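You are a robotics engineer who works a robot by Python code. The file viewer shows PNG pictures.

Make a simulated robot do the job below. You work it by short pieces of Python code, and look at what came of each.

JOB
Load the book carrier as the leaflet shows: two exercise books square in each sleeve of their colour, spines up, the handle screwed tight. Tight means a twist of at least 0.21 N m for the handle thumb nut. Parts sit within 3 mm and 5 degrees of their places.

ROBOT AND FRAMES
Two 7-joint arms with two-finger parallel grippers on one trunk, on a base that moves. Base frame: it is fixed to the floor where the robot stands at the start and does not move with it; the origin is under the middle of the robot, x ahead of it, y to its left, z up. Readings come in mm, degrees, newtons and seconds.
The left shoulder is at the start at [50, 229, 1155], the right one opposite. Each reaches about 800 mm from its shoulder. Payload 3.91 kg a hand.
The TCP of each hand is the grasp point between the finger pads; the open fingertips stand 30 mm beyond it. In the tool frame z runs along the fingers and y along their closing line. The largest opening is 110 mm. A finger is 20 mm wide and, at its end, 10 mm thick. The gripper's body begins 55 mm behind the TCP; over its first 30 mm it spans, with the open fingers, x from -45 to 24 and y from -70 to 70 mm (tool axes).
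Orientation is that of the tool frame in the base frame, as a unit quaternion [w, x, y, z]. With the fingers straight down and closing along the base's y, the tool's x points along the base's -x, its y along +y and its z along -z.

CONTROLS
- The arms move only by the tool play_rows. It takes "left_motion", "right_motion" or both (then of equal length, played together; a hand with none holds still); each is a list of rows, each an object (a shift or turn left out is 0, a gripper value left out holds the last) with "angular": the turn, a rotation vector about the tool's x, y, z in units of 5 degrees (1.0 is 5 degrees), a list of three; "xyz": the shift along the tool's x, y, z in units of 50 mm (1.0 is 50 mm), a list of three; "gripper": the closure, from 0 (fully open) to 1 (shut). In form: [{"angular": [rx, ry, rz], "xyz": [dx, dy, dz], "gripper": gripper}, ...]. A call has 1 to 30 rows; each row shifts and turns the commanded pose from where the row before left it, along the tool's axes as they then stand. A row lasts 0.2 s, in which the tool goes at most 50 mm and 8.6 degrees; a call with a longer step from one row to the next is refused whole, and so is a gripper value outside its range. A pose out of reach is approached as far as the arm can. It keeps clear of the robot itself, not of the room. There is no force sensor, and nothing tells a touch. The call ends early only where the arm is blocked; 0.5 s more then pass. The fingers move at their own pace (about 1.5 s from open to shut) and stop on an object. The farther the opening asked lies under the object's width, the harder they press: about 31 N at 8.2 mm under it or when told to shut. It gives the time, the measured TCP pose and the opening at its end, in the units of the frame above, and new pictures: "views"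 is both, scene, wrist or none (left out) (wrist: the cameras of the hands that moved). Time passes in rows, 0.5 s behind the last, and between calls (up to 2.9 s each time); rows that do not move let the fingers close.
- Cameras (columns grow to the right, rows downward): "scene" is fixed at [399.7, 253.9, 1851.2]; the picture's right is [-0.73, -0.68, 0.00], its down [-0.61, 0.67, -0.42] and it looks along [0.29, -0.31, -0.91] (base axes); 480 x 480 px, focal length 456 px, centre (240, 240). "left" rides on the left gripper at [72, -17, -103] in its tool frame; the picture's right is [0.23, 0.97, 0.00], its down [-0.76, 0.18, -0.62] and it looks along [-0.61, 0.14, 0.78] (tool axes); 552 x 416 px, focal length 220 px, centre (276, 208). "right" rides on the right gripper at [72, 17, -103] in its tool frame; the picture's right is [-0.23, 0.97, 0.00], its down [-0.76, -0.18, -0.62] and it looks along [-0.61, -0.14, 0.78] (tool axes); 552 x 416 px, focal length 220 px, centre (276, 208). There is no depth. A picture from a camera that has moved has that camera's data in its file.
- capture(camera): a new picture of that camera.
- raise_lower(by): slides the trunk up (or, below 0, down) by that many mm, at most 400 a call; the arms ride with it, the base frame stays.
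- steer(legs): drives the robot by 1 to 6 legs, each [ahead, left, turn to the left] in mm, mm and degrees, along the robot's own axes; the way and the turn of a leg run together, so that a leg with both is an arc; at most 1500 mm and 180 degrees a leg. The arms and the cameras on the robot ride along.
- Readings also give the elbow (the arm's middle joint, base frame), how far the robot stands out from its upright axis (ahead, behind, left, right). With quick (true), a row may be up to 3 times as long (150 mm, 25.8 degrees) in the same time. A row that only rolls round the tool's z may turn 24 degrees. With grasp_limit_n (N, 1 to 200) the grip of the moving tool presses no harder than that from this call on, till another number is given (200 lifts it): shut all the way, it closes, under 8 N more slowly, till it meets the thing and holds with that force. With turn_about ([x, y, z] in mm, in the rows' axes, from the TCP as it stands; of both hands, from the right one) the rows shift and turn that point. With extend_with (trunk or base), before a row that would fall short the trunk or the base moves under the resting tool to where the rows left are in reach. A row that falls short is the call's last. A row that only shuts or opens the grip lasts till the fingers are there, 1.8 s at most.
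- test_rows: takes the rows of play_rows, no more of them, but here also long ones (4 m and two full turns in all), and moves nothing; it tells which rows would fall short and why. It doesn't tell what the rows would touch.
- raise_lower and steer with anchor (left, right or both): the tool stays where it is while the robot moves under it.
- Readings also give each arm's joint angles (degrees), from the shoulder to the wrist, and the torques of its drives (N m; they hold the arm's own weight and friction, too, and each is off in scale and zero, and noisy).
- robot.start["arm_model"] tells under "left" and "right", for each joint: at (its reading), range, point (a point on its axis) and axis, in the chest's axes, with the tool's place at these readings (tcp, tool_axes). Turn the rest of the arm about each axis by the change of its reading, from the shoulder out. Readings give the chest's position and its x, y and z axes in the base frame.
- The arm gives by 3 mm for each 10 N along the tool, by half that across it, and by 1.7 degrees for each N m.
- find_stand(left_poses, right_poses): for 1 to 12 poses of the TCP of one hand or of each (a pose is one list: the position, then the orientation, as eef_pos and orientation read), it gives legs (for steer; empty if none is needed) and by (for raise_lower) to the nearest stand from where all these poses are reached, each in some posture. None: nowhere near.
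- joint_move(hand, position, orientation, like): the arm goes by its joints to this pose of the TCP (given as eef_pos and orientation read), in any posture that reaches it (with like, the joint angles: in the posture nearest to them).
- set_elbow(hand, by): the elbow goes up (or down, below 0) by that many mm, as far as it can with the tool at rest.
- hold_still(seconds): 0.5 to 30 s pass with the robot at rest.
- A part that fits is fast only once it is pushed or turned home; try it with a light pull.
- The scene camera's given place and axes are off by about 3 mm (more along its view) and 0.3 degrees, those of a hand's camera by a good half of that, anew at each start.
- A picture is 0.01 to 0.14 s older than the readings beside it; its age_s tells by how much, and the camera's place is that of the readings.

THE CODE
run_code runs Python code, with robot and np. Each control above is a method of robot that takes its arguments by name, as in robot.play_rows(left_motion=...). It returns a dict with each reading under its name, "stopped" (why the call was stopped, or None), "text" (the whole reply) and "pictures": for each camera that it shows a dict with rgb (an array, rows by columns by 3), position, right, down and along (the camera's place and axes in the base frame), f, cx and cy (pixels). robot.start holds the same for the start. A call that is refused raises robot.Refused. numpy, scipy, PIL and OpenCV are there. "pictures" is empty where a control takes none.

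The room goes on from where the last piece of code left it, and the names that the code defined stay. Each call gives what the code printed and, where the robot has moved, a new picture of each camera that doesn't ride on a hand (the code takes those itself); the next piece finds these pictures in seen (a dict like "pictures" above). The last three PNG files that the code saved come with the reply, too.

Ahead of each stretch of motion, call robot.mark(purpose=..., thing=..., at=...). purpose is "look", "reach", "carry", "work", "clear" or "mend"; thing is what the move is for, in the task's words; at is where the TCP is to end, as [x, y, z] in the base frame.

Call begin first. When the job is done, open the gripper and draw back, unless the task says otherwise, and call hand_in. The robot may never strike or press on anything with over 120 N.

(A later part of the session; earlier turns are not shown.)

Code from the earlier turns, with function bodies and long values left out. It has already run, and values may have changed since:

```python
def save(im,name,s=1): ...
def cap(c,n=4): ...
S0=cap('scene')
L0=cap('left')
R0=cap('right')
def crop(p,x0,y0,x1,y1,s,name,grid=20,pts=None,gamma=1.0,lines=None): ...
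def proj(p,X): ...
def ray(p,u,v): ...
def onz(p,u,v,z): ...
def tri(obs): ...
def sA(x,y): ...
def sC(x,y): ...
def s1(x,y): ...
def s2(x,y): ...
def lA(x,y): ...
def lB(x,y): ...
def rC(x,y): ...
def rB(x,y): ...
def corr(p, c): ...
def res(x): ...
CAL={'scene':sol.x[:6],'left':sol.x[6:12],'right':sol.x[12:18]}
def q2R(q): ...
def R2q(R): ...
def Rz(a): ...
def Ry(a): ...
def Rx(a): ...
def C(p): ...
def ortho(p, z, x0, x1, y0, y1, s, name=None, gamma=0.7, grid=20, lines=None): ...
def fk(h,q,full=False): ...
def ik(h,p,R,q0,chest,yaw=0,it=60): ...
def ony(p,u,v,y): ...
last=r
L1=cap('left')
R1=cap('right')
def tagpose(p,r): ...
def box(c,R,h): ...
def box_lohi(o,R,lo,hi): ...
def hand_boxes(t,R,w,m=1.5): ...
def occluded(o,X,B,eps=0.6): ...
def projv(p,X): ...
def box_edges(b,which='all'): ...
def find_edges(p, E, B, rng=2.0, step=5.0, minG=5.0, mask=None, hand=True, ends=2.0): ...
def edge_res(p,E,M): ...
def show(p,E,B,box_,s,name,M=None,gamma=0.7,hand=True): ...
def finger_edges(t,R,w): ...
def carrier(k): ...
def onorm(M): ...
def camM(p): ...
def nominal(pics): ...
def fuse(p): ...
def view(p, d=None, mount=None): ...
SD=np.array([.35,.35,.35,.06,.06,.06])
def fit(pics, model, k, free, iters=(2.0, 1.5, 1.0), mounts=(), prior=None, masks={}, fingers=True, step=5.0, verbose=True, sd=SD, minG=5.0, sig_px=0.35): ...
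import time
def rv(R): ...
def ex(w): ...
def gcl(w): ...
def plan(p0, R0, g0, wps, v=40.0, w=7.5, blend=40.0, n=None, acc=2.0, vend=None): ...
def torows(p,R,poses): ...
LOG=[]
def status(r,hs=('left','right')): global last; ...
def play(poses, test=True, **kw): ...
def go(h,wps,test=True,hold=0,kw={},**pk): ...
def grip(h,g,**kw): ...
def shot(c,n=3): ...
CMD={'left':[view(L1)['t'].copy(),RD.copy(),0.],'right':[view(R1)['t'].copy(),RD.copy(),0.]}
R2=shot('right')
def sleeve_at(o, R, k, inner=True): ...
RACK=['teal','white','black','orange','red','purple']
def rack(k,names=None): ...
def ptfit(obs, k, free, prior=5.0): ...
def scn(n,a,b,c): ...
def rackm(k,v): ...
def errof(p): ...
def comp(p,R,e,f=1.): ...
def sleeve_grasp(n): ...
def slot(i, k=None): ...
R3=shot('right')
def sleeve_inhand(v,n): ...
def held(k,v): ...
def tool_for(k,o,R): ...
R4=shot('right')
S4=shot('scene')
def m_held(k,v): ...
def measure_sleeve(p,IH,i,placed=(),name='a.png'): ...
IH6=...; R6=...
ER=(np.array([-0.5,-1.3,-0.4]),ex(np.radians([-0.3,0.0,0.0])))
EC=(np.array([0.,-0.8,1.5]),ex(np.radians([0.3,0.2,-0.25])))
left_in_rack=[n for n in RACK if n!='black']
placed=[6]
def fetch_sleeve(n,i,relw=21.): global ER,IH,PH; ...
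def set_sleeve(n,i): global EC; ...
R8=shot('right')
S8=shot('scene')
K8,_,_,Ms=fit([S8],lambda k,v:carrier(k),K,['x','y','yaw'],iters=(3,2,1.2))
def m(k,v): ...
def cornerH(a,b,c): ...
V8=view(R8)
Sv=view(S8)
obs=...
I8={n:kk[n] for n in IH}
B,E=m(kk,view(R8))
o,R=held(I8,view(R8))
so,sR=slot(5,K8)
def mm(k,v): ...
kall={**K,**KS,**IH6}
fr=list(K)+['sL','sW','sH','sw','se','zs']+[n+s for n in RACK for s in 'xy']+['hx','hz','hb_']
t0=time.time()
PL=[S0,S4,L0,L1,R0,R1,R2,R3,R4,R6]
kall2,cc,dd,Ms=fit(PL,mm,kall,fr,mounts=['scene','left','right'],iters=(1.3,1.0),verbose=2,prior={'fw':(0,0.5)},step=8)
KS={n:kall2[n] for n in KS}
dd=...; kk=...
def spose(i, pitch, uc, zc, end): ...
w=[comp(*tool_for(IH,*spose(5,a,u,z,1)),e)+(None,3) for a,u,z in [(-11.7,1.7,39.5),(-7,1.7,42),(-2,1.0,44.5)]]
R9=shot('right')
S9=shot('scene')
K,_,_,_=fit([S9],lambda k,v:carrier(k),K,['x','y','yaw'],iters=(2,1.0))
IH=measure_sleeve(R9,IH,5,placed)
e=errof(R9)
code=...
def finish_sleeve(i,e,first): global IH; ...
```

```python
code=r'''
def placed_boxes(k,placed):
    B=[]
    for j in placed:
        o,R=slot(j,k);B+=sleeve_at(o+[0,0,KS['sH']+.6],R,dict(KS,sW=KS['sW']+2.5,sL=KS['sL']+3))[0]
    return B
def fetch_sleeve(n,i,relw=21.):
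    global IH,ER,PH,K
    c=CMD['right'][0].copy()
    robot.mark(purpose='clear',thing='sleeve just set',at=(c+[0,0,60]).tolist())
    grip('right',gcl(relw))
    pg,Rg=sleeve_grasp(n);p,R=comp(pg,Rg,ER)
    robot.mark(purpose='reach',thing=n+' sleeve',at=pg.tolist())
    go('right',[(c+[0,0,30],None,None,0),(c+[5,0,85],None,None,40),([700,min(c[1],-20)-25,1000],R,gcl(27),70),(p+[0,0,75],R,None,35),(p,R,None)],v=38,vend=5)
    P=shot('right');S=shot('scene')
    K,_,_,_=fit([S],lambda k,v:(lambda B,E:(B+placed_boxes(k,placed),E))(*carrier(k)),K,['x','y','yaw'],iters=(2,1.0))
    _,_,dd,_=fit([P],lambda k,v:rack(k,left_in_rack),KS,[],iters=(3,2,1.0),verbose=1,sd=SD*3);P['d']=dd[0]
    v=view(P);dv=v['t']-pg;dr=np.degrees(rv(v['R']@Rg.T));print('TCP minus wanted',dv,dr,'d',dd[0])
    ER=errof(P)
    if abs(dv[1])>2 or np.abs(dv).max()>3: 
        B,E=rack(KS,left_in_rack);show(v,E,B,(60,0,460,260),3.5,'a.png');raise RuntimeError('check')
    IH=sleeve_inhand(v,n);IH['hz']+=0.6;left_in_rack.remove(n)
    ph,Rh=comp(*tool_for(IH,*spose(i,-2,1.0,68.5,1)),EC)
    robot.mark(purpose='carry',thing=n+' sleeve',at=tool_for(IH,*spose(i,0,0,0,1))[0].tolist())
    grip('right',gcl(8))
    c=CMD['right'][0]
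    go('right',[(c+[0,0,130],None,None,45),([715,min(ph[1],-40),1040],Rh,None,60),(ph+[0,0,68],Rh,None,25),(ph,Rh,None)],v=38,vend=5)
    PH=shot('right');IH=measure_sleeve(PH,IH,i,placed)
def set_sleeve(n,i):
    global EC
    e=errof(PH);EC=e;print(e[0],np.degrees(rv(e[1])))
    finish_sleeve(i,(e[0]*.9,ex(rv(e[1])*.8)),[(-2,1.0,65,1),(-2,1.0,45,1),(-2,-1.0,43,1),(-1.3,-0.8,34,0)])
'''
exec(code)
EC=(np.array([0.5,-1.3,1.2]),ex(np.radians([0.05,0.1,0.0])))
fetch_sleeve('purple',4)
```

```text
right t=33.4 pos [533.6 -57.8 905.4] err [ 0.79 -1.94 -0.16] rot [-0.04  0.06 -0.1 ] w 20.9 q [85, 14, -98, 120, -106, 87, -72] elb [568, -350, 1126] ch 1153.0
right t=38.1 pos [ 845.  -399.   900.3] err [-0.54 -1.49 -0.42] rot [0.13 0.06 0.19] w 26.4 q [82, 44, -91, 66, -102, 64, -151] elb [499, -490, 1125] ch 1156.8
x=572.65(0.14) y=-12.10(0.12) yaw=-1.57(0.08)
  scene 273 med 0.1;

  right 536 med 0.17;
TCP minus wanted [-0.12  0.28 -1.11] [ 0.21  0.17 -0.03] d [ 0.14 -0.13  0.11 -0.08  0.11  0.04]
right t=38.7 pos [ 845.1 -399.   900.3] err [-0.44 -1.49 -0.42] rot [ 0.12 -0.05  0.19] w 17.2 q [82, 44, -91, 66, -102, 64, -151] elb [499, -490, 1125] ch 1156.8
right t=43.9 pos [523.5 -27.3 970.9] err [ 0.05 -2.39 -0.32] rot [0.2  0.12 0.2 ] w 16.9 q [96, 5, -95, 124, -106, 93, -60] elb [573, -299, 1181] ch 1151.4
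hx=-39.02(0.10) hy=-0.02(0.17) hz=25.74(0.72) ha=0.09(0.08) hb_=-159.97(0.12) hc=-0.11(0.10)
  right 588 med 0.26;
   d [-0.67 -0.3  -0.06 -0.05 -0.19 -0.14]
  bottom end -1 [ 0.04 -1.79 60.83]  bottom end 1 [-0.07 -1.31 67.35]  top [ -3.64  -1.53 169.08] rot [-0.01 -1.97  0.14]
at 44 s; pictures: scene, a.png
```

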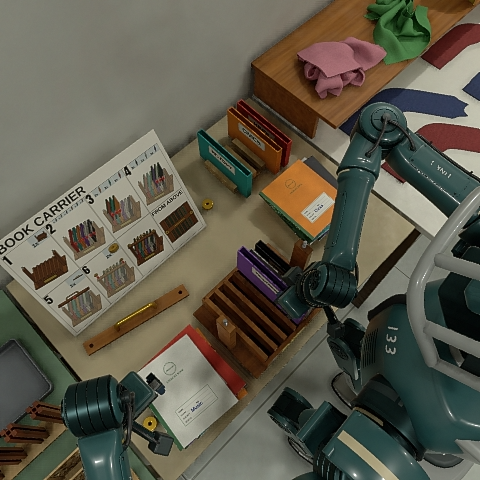

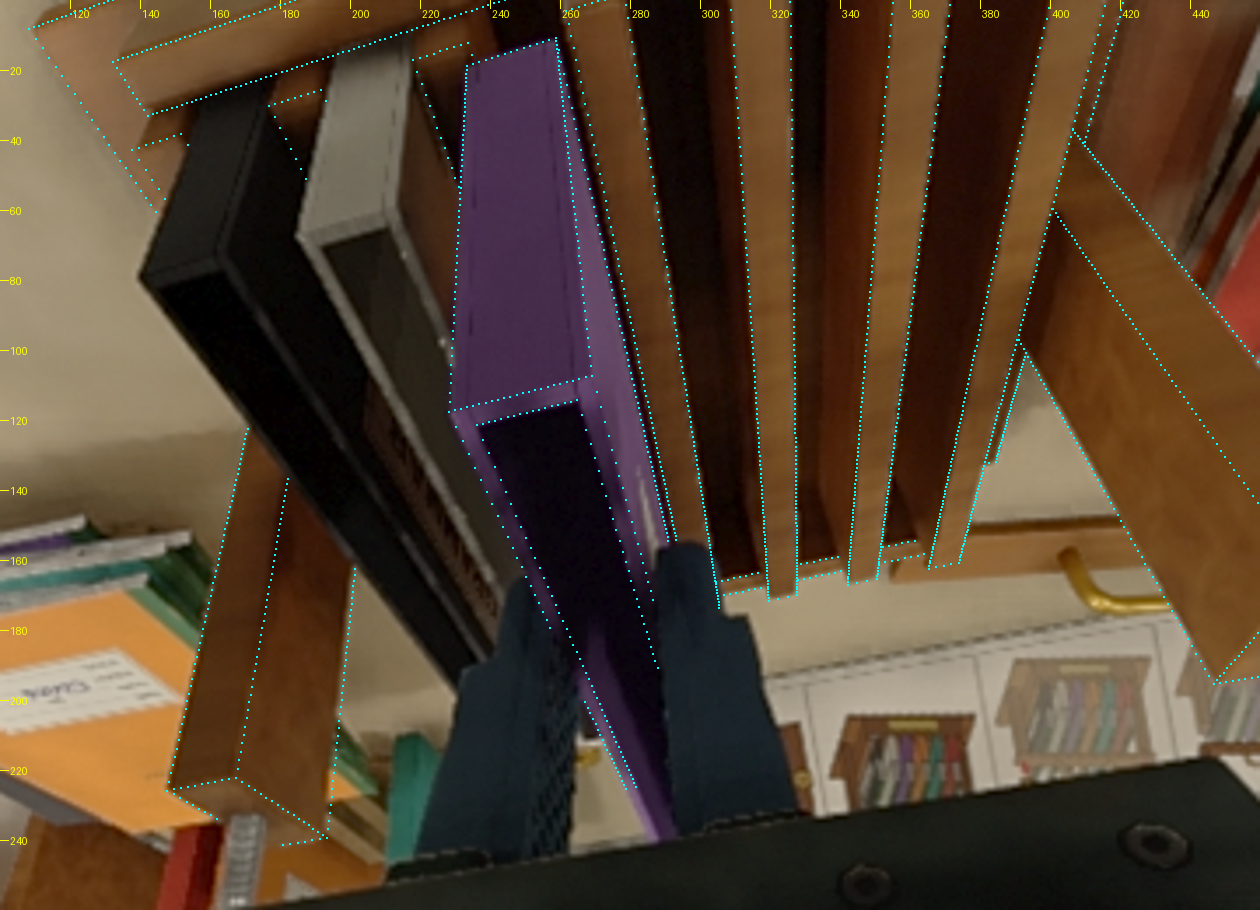

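```python
code=r'''
def set_sleeve(n,i):
    global EC,IH,PH
    for it in range(3):
        e=errof(PH);EC=e;print(e[0],np.degrees(rv(e[1])))
        o,R=held(IH,view(PH));so,sR=slot(i)
        ys=[(sR.T@(o+R@np.array([a*KS['sL']/2,0,-KS['sH']])-so))[1] for a in(-1,1)]
        if abs(ys[0])<0.65 and abs(ys[1])<0.85:break
        go('right',[comp(*tool_for(IH,*spose(i,-2,1.0,64.7,1)),e)+(None,)],n=2)
        PH=shot('right');IH=measure_sleeve(PH,IH,i,placed,name=None)
    else: raise RuntimeError('not aligned')
    finish_sleeve(i,e,[(-2,1.0,63,1),(-2,1.0,45,1),(-2,-1.0,43,1),(-1.3,-0.8,34,0)])
'''
exec(code)
set_sleeve('purple',4)
```

```text
[-0.7  -2.85  0.27] [ 0.15 -0.09  0.08]
right t=44.8 pos [524.1 -26.7 969.5] err [-0.42 -3.41  0.99] rot [0.07 0.15 0.32] w 16.9 q [96, 5, -96, 123, -106, 93, -60] elb [575, -299, 1184] ch 1151.4
hx=-39.05(0.10) hy=-0.11(0.17) hz=25.98(0.73) ha=0.16(0.08) hb_=-159.92(0.12) hc=-0.09(0.10)
  right 592 med 0.25;
   d [ 0.23 -0.02 -0.25  0.06 -0.2  -0.11]
  bottom end -1 [ 0.82 -0.26 58.57]  bottom end 1 [ 0.72  0.02 64.88]  top [ -2.73   0.02 166.72] rot [-0.07 -1.91  0.08]
[-0.94 -2.85  0.85] [ 0.13 -0.05  0.2 ]
right t=46.6 pos [524.7 -25.7 938.9] err [ 0.5  -2.46 -0.26] rot [-0.08  0.24  0.16] w 16.9 q [94, 5, -99, 122, -110, 91, -60] elb [576, -296, 1164] ch 1151.4
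hx=-38.98(0.28) hy=-0.06(0.19) hz=25.72(0.78) ha=0.04(0.16) hb_=-159.93(0.35) hc=-0.05(0.13)
  right 579 med 0.27;
   d [-0.35 -0.1   1.31 -0.02 -0.18 -0.  ]
  bottom end -1 [-0.42  0.38 30.32]  bottom end 1 [-0.46  0.48 34.2 ]  top [ -2.59   0.66 137.29] rot [-0.13 -1.17  0.03]
[-0.17 -2.22  1.15] [-0.11  0.09  0.22]
right t=48.3 pos [527.1 -25.4 908.9] err [-0.11 -1.75  2.18] rot [-0.02  0.06  0.33] w 16.9 q [90, 5, -103, 121, -114, 88, -60] elb [573, -297, 1150] ch 1151.5
hx=-38.99(0.30) hy=-0.06(0.20) hz=25.71(0.83) ha=0.04(0.17) hb_=-159.87(0.38) hc=0.00(0.14)
  right 535 med 0.26;
   d [ 0.44 -0.55  0.78  0.02 -0.04 -0.12]
  bottom end -1 [0.62 0.5  0.66]  bottom end 1 [0.62 0.29 0.27]  top [  0.84   0.18 105.52] rot [ 0.12  0.12 -0.06]
[ 0.44 -2.42  2.79] [-0.    0.09  0.2 ]
[10.4, 0.89, 5.28, 0.03, -0.49, 0.27, 0.0] [9.5, 1.0, 4.8, 0.39, -0.15, 0.06, -0.03]
at 48 s; pictures: scene, a.png, b.png
```

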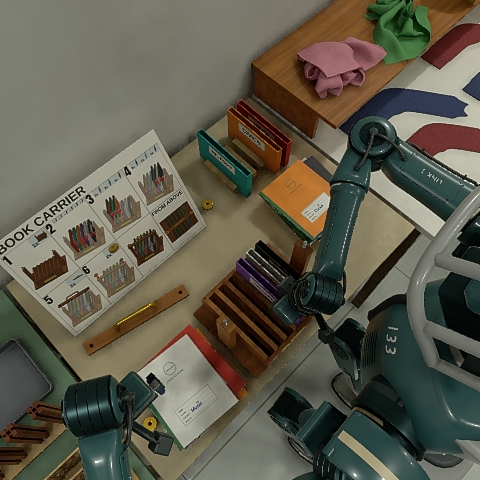

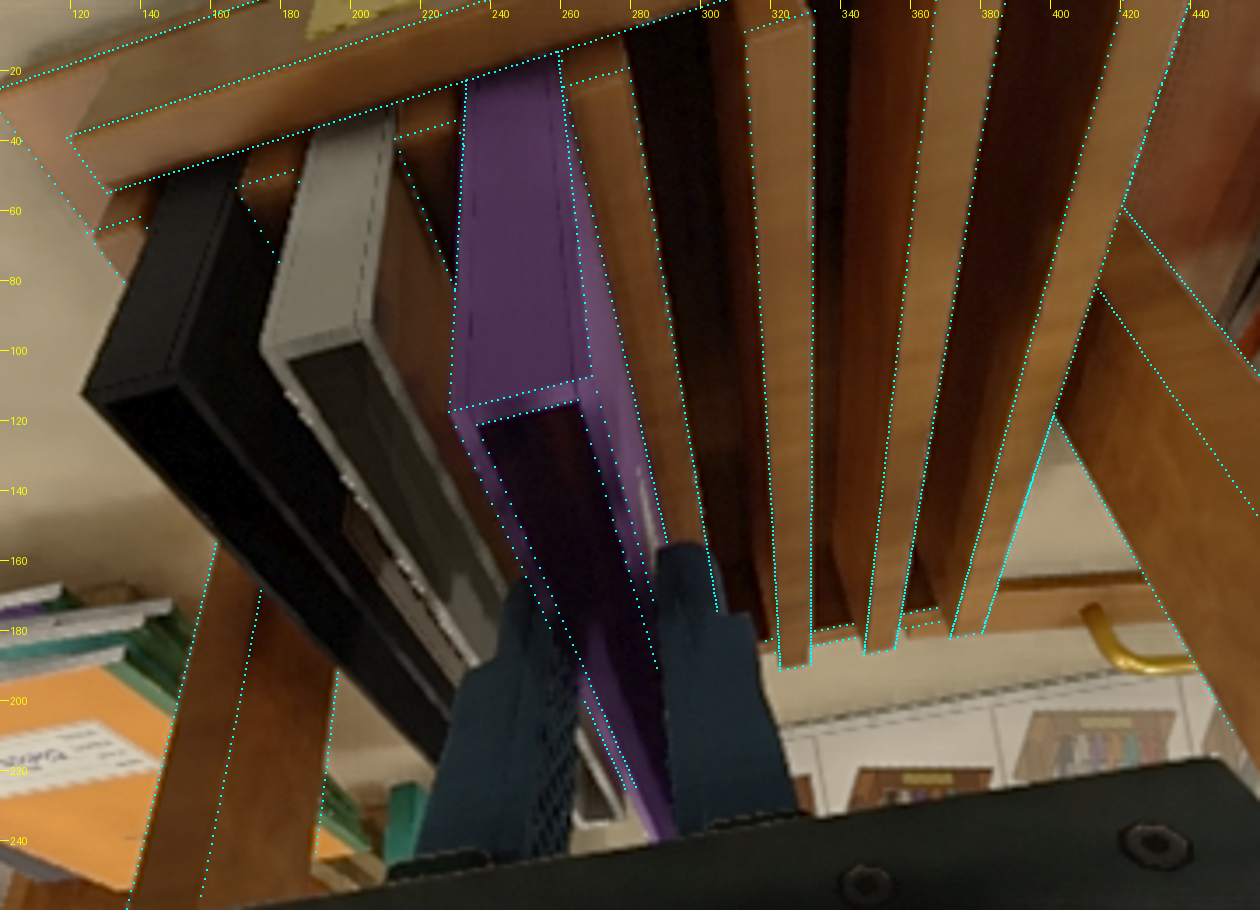

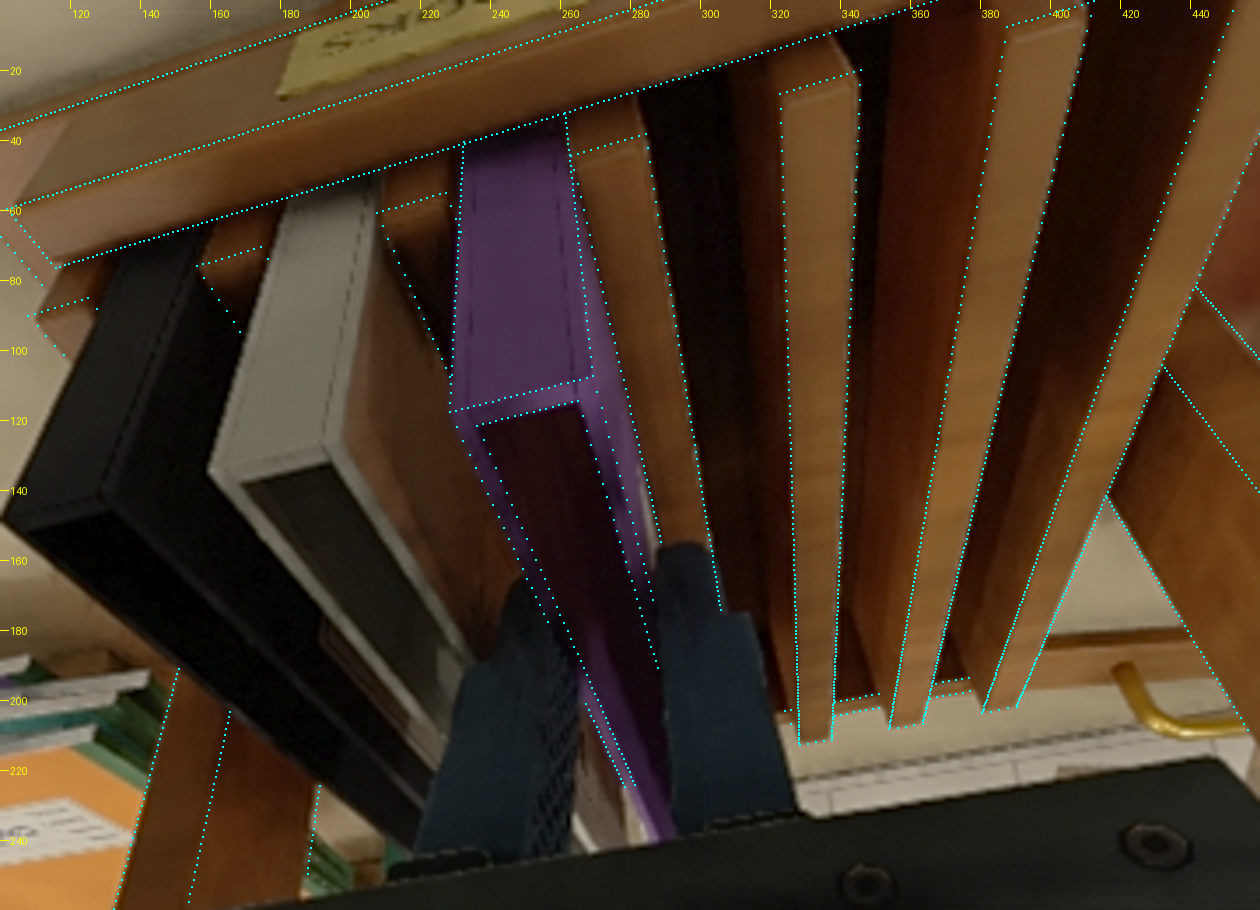

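```python
EC=(np.array([-0.2,-2.8,0.8]),ex(np.radians([0.1,0.0,0.15])))
ER=(ER[0]+[0,-0.5,0.5],ER[1])
fetch_sleeve('orange',3);set_sleeve('orange',3)
```

```text
right t=48.9 pos [528.1 -25.4 907.4] err [ 0.89 -1.75  0.68] rot [-0.11  0.18  0.19] w 21.1 q [90, 5, -103, 120, -114, 88, -60] elb [573, -297, 1150] ch 1151.4
right t=53.3 pos [ 848.4 -328.5  902.4] err [-1.45 -2.88  1.07] rot [-0.39 -0.08  0.36] w 26.4 q [86, 37, -98, 69, -102, 63, -141] elb [525, -461, 1136] ch 1157.3
x=572.61(0.14) y=-12.09(0.14) yaw=-1.56(0.08)
  scene 237 med 0.12;

  right 476 med 0.16;
TCP minus wanted [-0.38  0.01  0.66] [-0.34 -0.19  0.11] d [-0.09  0.98  0.03 -0.01  0.05 -0.  ]
right t=54.1 pos [ 850.2 -326.9  904. ] err [ 0.35 -1.28  2.67] rot [-0.36  0.14  0.25] w 17.0 q [86, 38, -98, 69, -102, 63, -141] elb [525, -461, 1136] ch 1157.3
right t=58.9 pos [525.9   5.8 973.9] err [ 1.25 -1.67  0.52] rot [-0.02 -0.05 -0.06] w 17.0 q [98, -1, -97, 117, -105, 91, -60] elb [571, -264, 1200] ch 1157.3
hx=-38.18(0.09) hy=-0.02(0.16) hz=27.83(0.64) ha=-0.30(0.08) hb_=-159.62(0.11) hc=0.15(0.09)
  right 527 med 0.24;
   d [-0.63 -1.03 -0.09 -0.01 -0.15  0.08]
  bottom end -1 [ 1.06  1.12 61.26]  bottom end 1 [ 0.94  0.63 67.91]  top [ -2.69   0.65 169.58] rot [ 0.13 -2.01 -0.15]
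[-0.17 -1.99  0.55] [-0.11 -0.18  0.03]
right t=59.5 pos [525.    5.  970.3] err [ 0.28 -1.73  0.09] rot [ 0.11 -0.07 -0.21] w 17.0 q [98, -1, -97, 117, -105, 91, -59] elb [573, -263, 1198] ch 1157.3
hx=-38.19(0.09) hy=-0.03(0.16) hz=27.85(0.63) ha=-0.31(0.08) hb_=-159.61(0.11) hc=0.16(0.09)
  right 530 med 0.23;
   d [-0.74 -0.82  0.34 -0.03 -0.14  0.02]
  bottom end -1 [ 1.46 -0.39 58.74]  bottom end 1 [ 1.35 -0.99 65.33]  top [ -2.25  -0.89 167.03] rot [ 0.12 -1.99 -0.18]
[ 0.15 -2.77  1.2 ] [-0.01 -0.19 -0.14]
right t=60.0 pos [525.4   5.2 969.9] err [ 1.02 -2.31  0.34] rot [ 0.12 -0.06  0.18] w 17.0 q [98, -1, -97, 117, -105, 91, -60] elb [573, -263, 1198] ch 1157.3
hx=-38.19(0.09) hy=-0.04(0.16) hz=27.87(0.63) ha=-0.29(0.08) hb_=-159.61(0.11) hc=0.16(0.09)
  right 539 med 0.25;
   d [-0.25 -0.69  0.6   0.03 -0.05  0.02]
  bottom end -1 [ 0.93 -0.19 57.4 ]  bottom end 1 [ 0.83  1.07 63.53]  top [ -2.52   0.16 165.46] rot [ 0.15 -1.86  0.38]
[ 0.26 -2.95  0.41] [ 0.16 -0.05  0.25]
right t=60.7 pos [521.9   5.6 971.5] err [-2.37 -2.09  1.13] rot [-0.08 -0.03 -0.09] w 17.0 q [98, -2, -97, 117, -105, 92, -59] elb [569, -262, 1198] ch 1157.3
hx=-38.18(0.09) hy=-0.03(0.16) hz=27.86(0.65) ha=-0.28(0.08) hb_=-159.61(0.11) hc=0.16(0.09)
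  right 530 med 0.26;
   d [ 0.19 -0.6  -0.04  0.09 -0.24  0.12]
  bottom end -1 [-0.58 -0.04 58.05]  bottom end 1 [-0.73 -0.69 65.36]  top [ -4.71   0.03 166.68] rot [-0.21 -2.21 -0.2 ]
Traceback (most recent call last):
  File "code29", line 3, in <module>
    fetch_sleeve('orange',3);set_sleeve('orange',3)
                             ~~~~~~~~~~^^^^^^^^^^^^
RuntimeError: not aligned
at 61 s; pictures: scene, a.png
```

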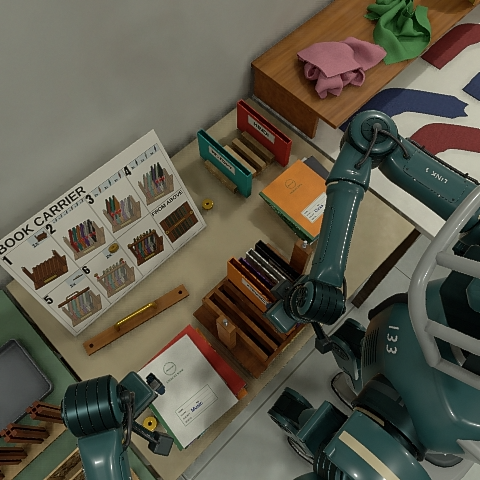

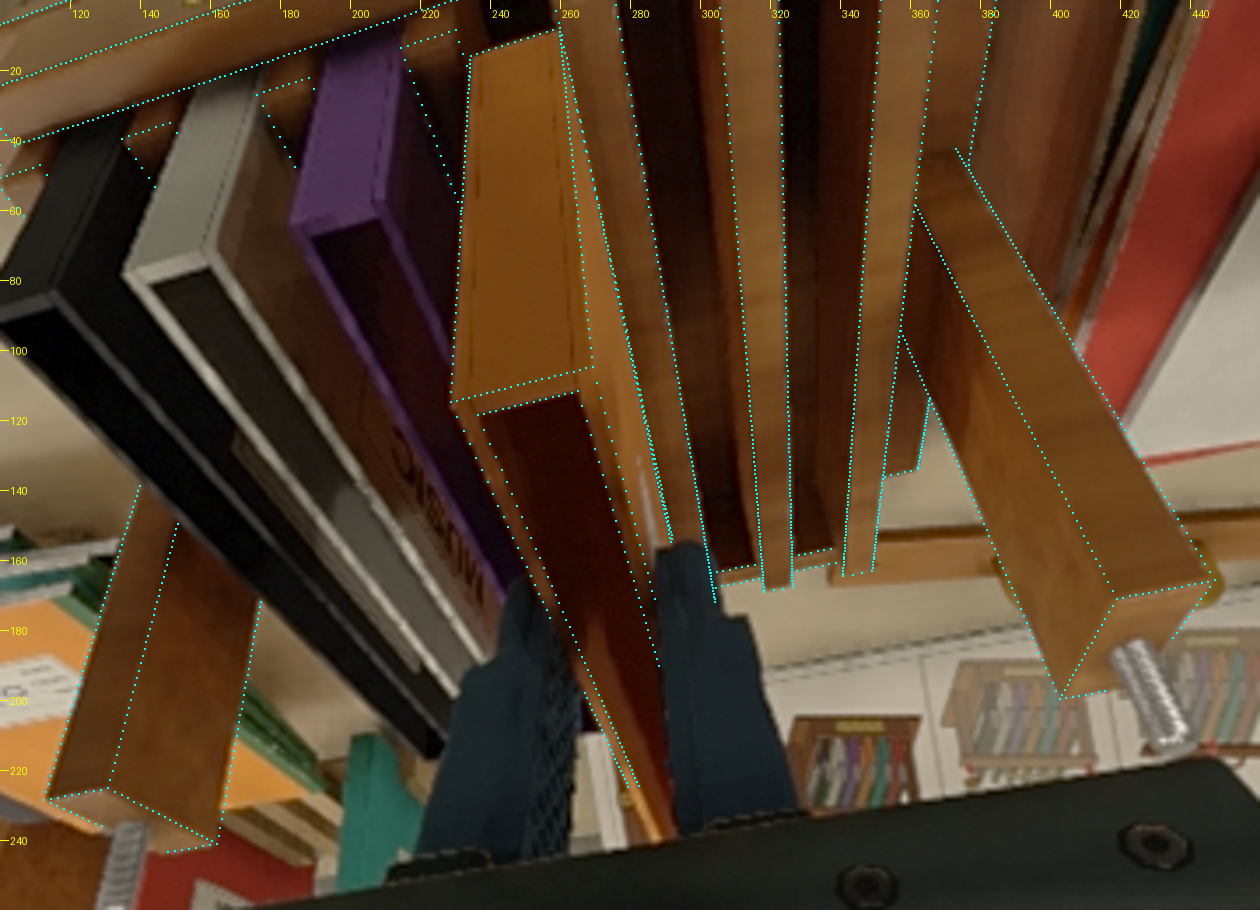

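```python
code=r'''
def set_sleeve(n,i):
    global EC,IH,PH
    e=errof(PH);print(e[0],np.degrees(rv(e[1])))
    o,R=held(IH,view(PH));so,sR=slot(i)
    ys=[(sR.T@(o+R@np.array([a*KS['sL']/2,0,-KS['sH']])-so))[1] for a in(-1,1)]
    e=((e[0]*.6+EC[0]*.4),ex(rv(e[1])*.5+rv(EC[1])*.5))
    if abs(ys[0])>1.0:
        go('right',[comp(*tool_for(IH,*spose(i,-2,1.2,64.7,1)),e)+(None,)],n=2)
        PH=shot('right');IH=measure_sleeve(PH,IH,i,placed,name=None);e2=errof(PH)
        e=((e[0]*.4+e2[0]*.6),ex(rv(e[1])*.5+rv(e2[1])*.5))
    EC=e
    finish_sleeve(i,e,[(-2,1.2,63,1),(-2,1.2,45,1),(-2,-1.1,43,1),(-1.3,-0.9,34,0)])
'''
exec(code)
e=errof(PH);print(e[0],np.degrees(rv(e[1])))
EC=(np.array([-0.1,-2.7,0.9]),ex(np.radians([0.0,-0.15,0.0])))
finish_sleeve(3,EC,[(-2,1.2,63,1),(-2,1.2,45,1),(-2,-1.1,43,1),(-1.3,-0.9,34,0)])
```

```text
[-1.87 -2.67  0.53] [-0.04 -0.25  0.05]
right t=62.5 pos [523.9   6.3 940.7] err [-0.22 -1.14 -0.23] rot [-0.1  -0.03  0.04] w 17.0 q [96, -2, -101, 116, -108, 89, -59] elb [574, -259, 1183] ch 1157.3
hx=-38.78(0.19) hy=-0.07(0.17) hz=27.46(0.70) ha=0.07(0.08) hb_=-160.36(0.29) hc=-0.04(0.12)
  right 529 med 0.24;
   d [-0.09 -1.42  1.76 -0.02 -0.14 -0.09]
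  bottom end -1 [ 0.57 -0.8  29.55]  bottom end 1 [ 0.45 -0.36 36.27]  top [ -3.22   0.35 137.89] rot [-0.51 -2.04  0.12]
[-0.46 -2.33  1.32] [-0.12 -0.14  0.06]
Traceback (most recent call last):
  File "code30", line 18, in <module>
    finish_sleeve(3,EC,[(-2,1.2,63,1),(-2,1.2,45,1),(-2,-1.1,43,1),(-1.3,-0.9,34,0)])
    ~~~~~~~~~~~~~^^^^^^^^^^^^^^^^^^^^^^^^^^^^^^^^^^^^^^^^^^^^^^^^^^^^^^^^^^^^^^^^^^^^
RuntimeError: blocked
at 63 s; pictures: scene, a.png
```

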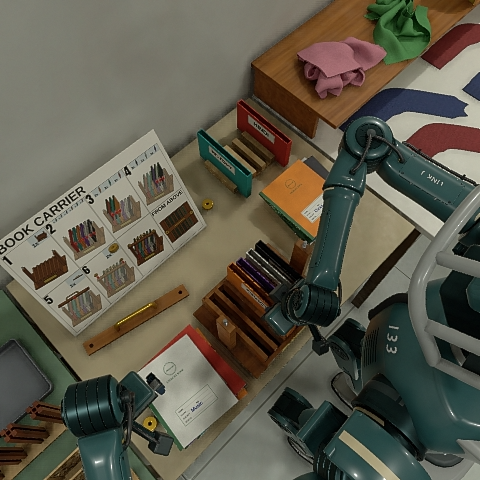

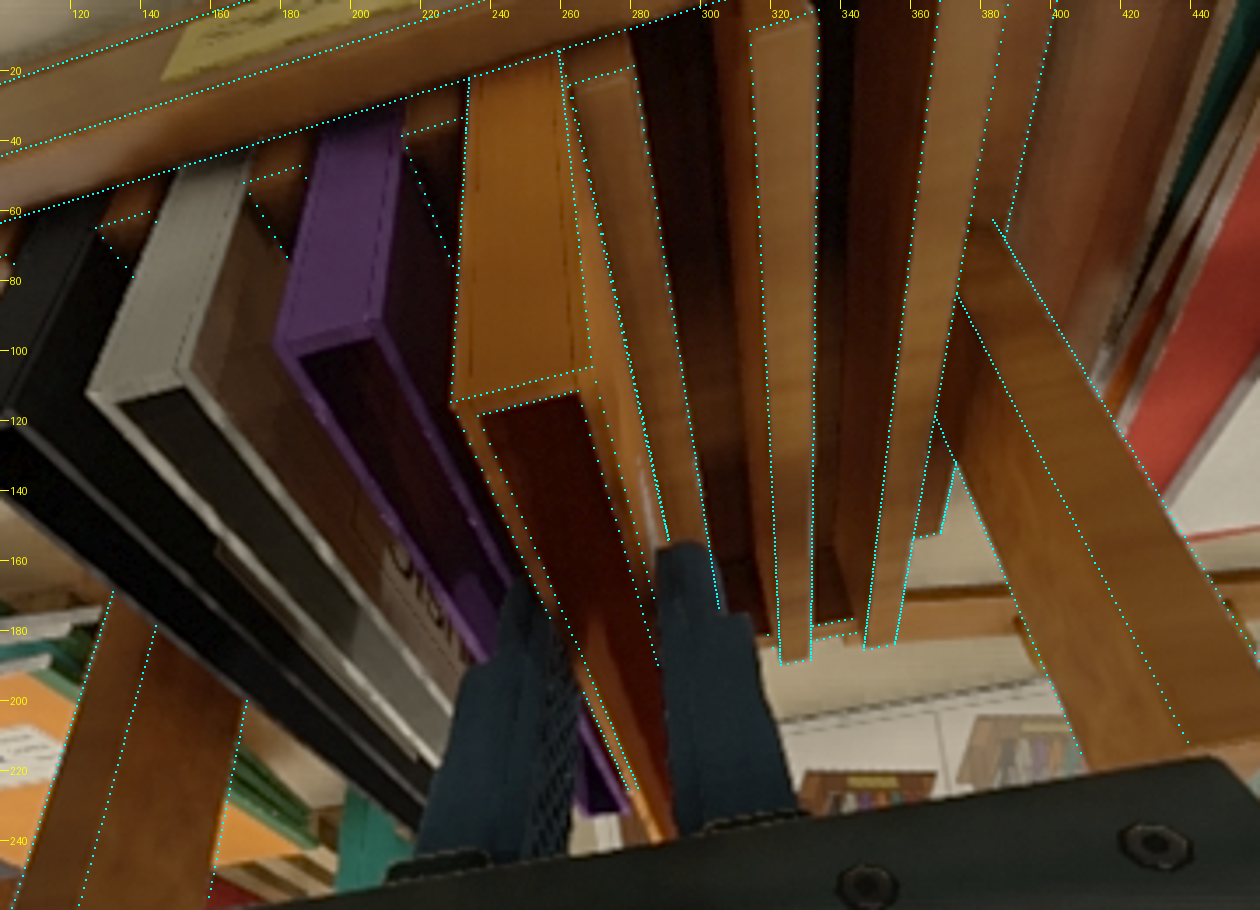

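```python
code=r'''
def cornerpx(I,p):
    v=view(p);o,R=held(I,v);return proj(v,o+R@np.array([-KS['sL']/2,0,0]))
def finish_sleeve(i,e,first):
    global IH
    if first:
        w=[comp(*tool_for(IH,*spose(i,a,u,z,1)),e)+(None,b) for a,u,z,b in first]
        go('right',w,v=5.5,w=1.2)
    P=shot('right');I5=measure_sleeve(P,IH,i,placed,name='a.png');e5=errof(P);print(e5[0],np.degrees(rv(e5[1])))
    dpx=np.linalg.norm(cornerpx(I5,P)-cornerpx(IH,P));print('corner moved px',dpx,LOG[-2][5]['right_joint torques'],LOG[-1][5]['right_joint torques'])
    if not(dpx<0.7 and e5[0][2]-e[0][2]<1.8): raise RuntimeError('blocked')
    e=((e[0]+e5[0])/2,ex((rv(e[1])+rv(e5[1]))/2))
    w=[comp(*tool_for(IH,*spose(i,a,u,z,1)),e)+(None,b) for a,u,z,b in [(0,0,20,4),(0,0,-1.5,0)]]
    go('right',w,v=9,w=1.2,vend=4)
    P=shot('right');measure_sleeve(P,IH,i,placed,name='b.png');e6=errof(P);print(e6[0],np.degrees(rv(e6[1])))
    print(LOG[-2][5]['right_joint torques'],LOG[-1][5]['right_joint torques']);placed.append(i)
'''
exec(code)
finish_sleeve(3,EC,None)
```

```text
hx=-38.78(0.19) hy=-0.07(0.18) hz=27.48(0.70) ha=0.07(0.08) hb_=-160.35(0.29) hc=-0.04(0.12)
  right 530 med 0.24;
   d [-0.1  -1.41  1.75 -0.02 -0.15 -0.1 ]
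  bottom end -1 [ 0.57 -0.79 29.52]  bottom end 1 [ 0.45 -0.37 36.24]  top [ -3.22   0.36 137.87] rot [-0.51 -2.04  0.12]
[-0.47 -2.31  1.31] [-0.12 -0.14  0.05]
corner moved px 0.036551730102527415 [10.92, 1.44, 5.72, -0.7, -0.33, 0.46, -0.01] [10.19, 1.57, 5.38, -0.16, -0.36, 0.28, -0.05]
right t=64.2 pos [527.8   4.9 910.6] err [-0.04 -2.25  2.16] rot [ 0.29 -0.05  0.03] w 17.0 q [92, -2, -104, 115, -112, 86, -59] elb [572, -266, 1165] ch 1157.4
hx=-38.52(0.26) hy=-0.01(0.19) hz=27.48(0.72) ha=-0.04(0.15) hb_=-160.04(0.36) hc=0.01(0.13)
  right 490 med 0.29;
   d [ 0.07  0.    0.79 -0.06 -0.09 -0.05]
  bottom end -1 [ 1.21 -0.04  0.66]  bottom end 1 [1.21 0.24 2.13]  top [  0.4    0.03 106.45] rot [ 0.04 -0.44  0.08]
[-0.08 -2.61  3.51] [ 0.25 -0.17  0.06]
[10.19, 1.57, 5.38, -0.16, -0.36, 0.28, -0.05] [8.76, 0.86, 3.89, 0.96, 0.08, 0.0, 0.06]
at 64 s; pictures: scene, a.png, b.png
```

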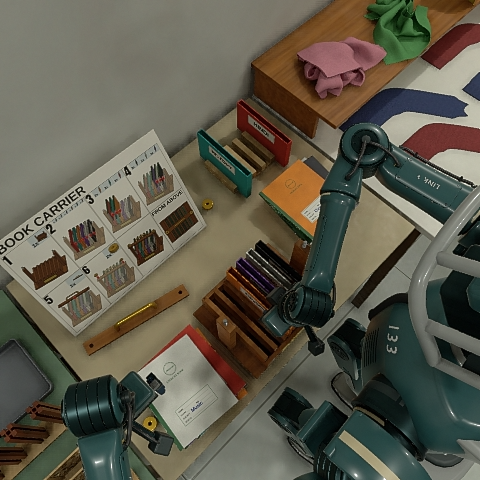

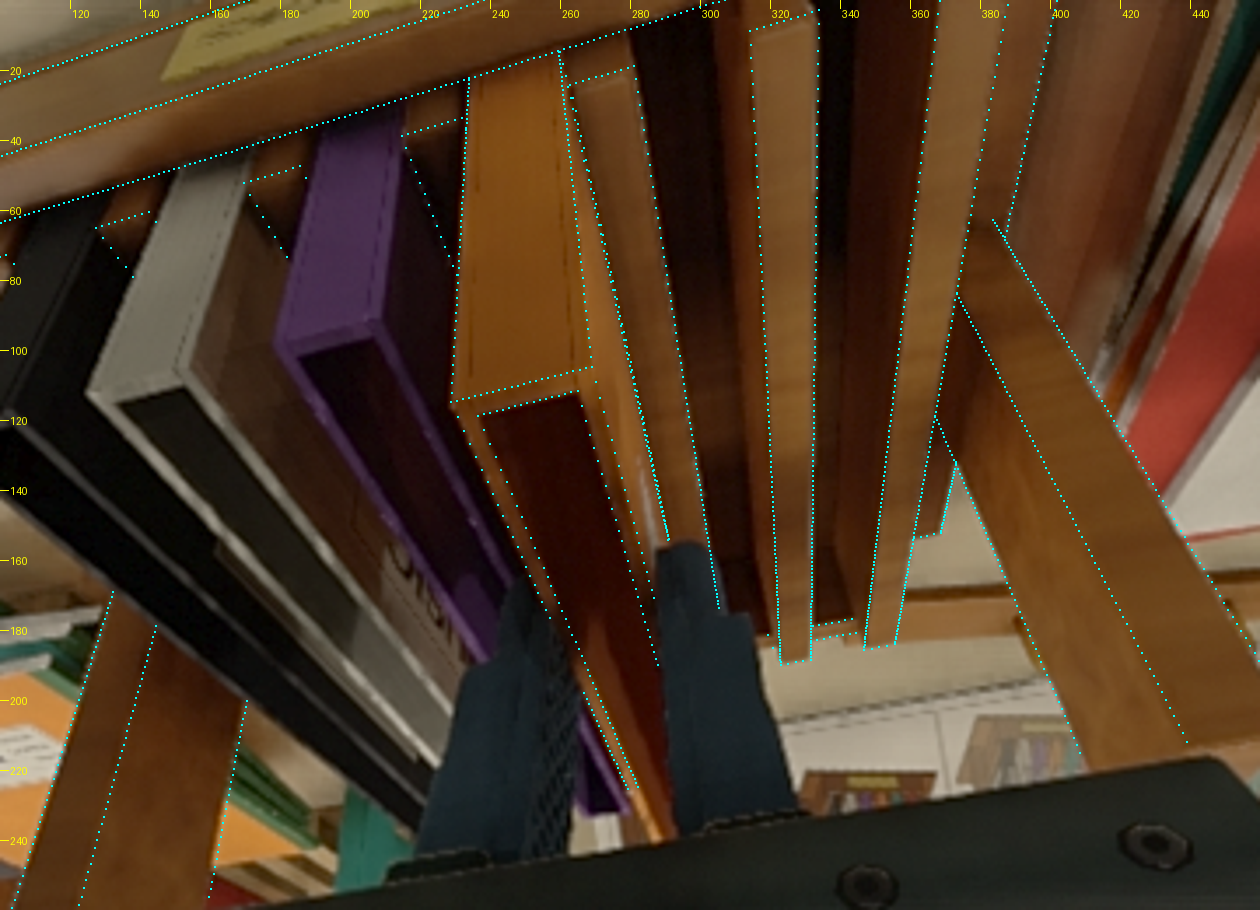

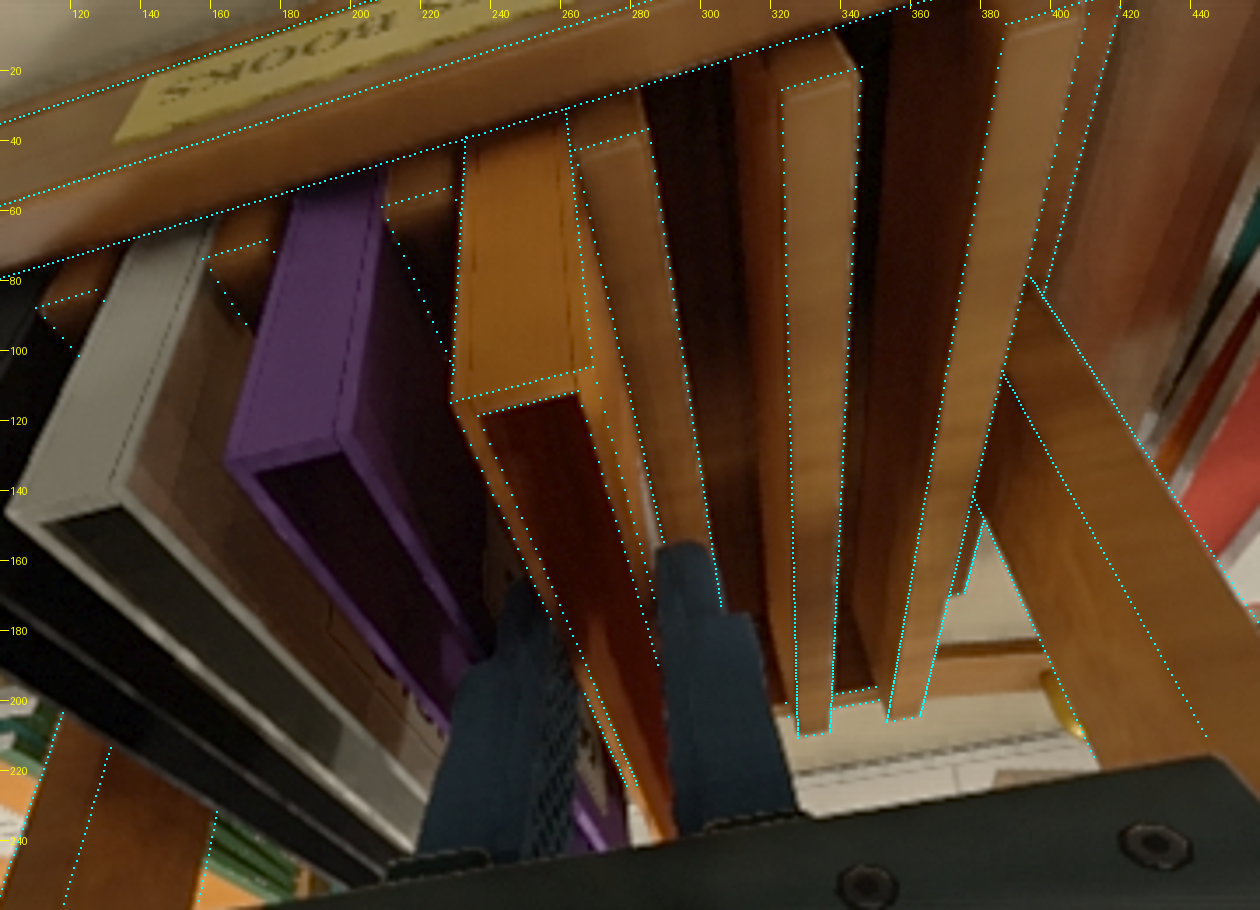

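```python
EC=(np.array([-0.2,-2.6,0.8]),ex(np.radians([0.0,-0.15,0.05])))
fetch_sleeve('teal',2);set_sleeve('teal',2)
```

```text
right t=64.7 pos [527.9   5.9 907.2] err [ 0.06 -1.25 -1.24] rot [ 0.07  0.07 -0.01] w 20.8 q [92, -2, -105, 114, -112, 86, -59] elb [574, -261, 1161] ch 1157.2
right t=68.9 pos [ 857.  -218.7  900.6] err [ 0.37 -0.89 -0.08] rot [-0.18  0.3   0.08] w 26.8 q [86, 23, -99, 64, -103, 66, -131] elb [557, -392, 1133] ch 1157.3
x=572.71(0.15) y=-12.08(0.15) yaw=-1.56(0.08)
  scene 204 med 0.15;

  right 347 med 0.17;
TCP minus wanted [ 1.68  0.95 -1.78] [ 0.02  0.38 -0.29] d [-0.19 -0.94 -0.78 -0.14  0.03 -0.07]
right t=69.4 pos [ 856.6 -218.8  900.6] err [-0.03 -0.99 -0.08] rot [-0.18  0.3   0.08] w 16.8 q [86, 23, -99, 64, -103, 66, -131] elb [557, -392, 1133] ch 1157.3
right t=73.7 pos [526.4  35.  971.5] err [-1.27 -3.08  0.48] rot [0.06 0.15 0.11] w 17.0 q [101, -6, -98, 111, -102, 88, -60] elb [565, -238, 1210] ch 1153.4
hx=-38.18(0.09) hy=0.02(0.17) hz=24.17(0.62) ha=0.10(0.08) hb_=-160.16(0.11) hc=-0.18(0.09)
  right 475 med 0.31;
   d [ 0.18 -0.71  0.88  0.03 -0.12  0.03]
  bottom end -1 [-0.6  -1.64 62.98]  bottom end 1 [-0.68 -0.87 68.24]  top [ -3.56  -1.01 170.63] rot [-0.14 -1.59  0.23]
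[-1.65 -3.67  1.34] [0.02 0.04 0.15]
right t=74.3 pos [529.3  36.9 968.5] err [ 1.08 -1.88  1.82] rot [-0.09  0.22  0.29] w 17.0 q [101, -6, -98, 110, -102, 87, -61] elb [569, -235, 1211] ch 1153.4
hx=-38.21(0.09) hy=-0.03(0.17) hz=24.38(0.63) ha=0.13(0.08) hb_=-160.14(0.11) hc=-0.16(0.09)
  right 471 med 0.25;
   d [-0.33 -1.33  0.34  0.   -0.04  0.02]
  bottom end -1 [ 1.8  -0.71 59.48]  bottom end 1 [ 1.72  0.02 64.94]  top [ -1.27  -0.07 167.22] rot [-0.15 -1.65  0.22]
right t=76.3 pos [526.6  36.2 936.6] err [-0.12 -2.76 -0.51] rot [-0.05  0.07  0.29] w 17.0 q [98, -7, -102, 110, -106, 85, -59] elb [567, -229, 1196] ch 1153.4
hx=-38.05(0.26) hy=-0.03(0.19) hz=24.30(0.70) ha=0.04(0.15) hb_=-159.98(0.34) hc=-0.06(0.13)
  right 460 med 0.28;
   d [-0.12 -0.91  0.94  0.04  0.02  0.03]
  bottom end -1 [-0.78  0.62 28.11]  bottom end 1 [-0.82  0.99 31.95]  top [ -2.93   0.52 135.06] rot [ 0.15 -1.16  0.11]
[ 0.09 -3.01  0.03] [-0.02  0.08  0.4 ]
corner moved px 0.13018135866795605 [10.26, 1.7, 5.62, -0.89, -0.45, 0.29, -0.07] [11.25, 1.86, 6.0, -0.74, -0.3, 0.43, -0.05]
right t=77.9 pos [530.4  35.9 907.8] err [ 0.47 -2.79  2.08] rot [-0.05  0.04  0.38] w 17.0 q [95, -8, -106, 108, -108, 82, -59] elb [568, -231, 1176] ch 1153.6
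hx=-38.02(0.28) hy=0.01(0.19) hz=24.23(0.72) ha=0.02(0.16) hb_=-159.90(0.37) hc=-0.04(0.14)
  right 458 med 0.27;
   d [-0.71 -0.2   0.59 -0.01 -0.06  0.08]
  bottom end -1 [-0.98  0.57  1.12]  bottom end 1 [-0.98  0.79  0.7 ]  top [ -0.75   0.54 105.97] rot [0.08 0.13 0.07]
[-0.68 -2.77  3.2 ] [-0.1  -0.02  0.45]
[11.25, 1.86, 6.0, -0.74, -0.3, 0.43, -0.05] [8.65, 1.1, 4.71, 0.2, -0.14, -0.34, 0.02]
at 78 s; pictures: scene, a.png, b.png
```

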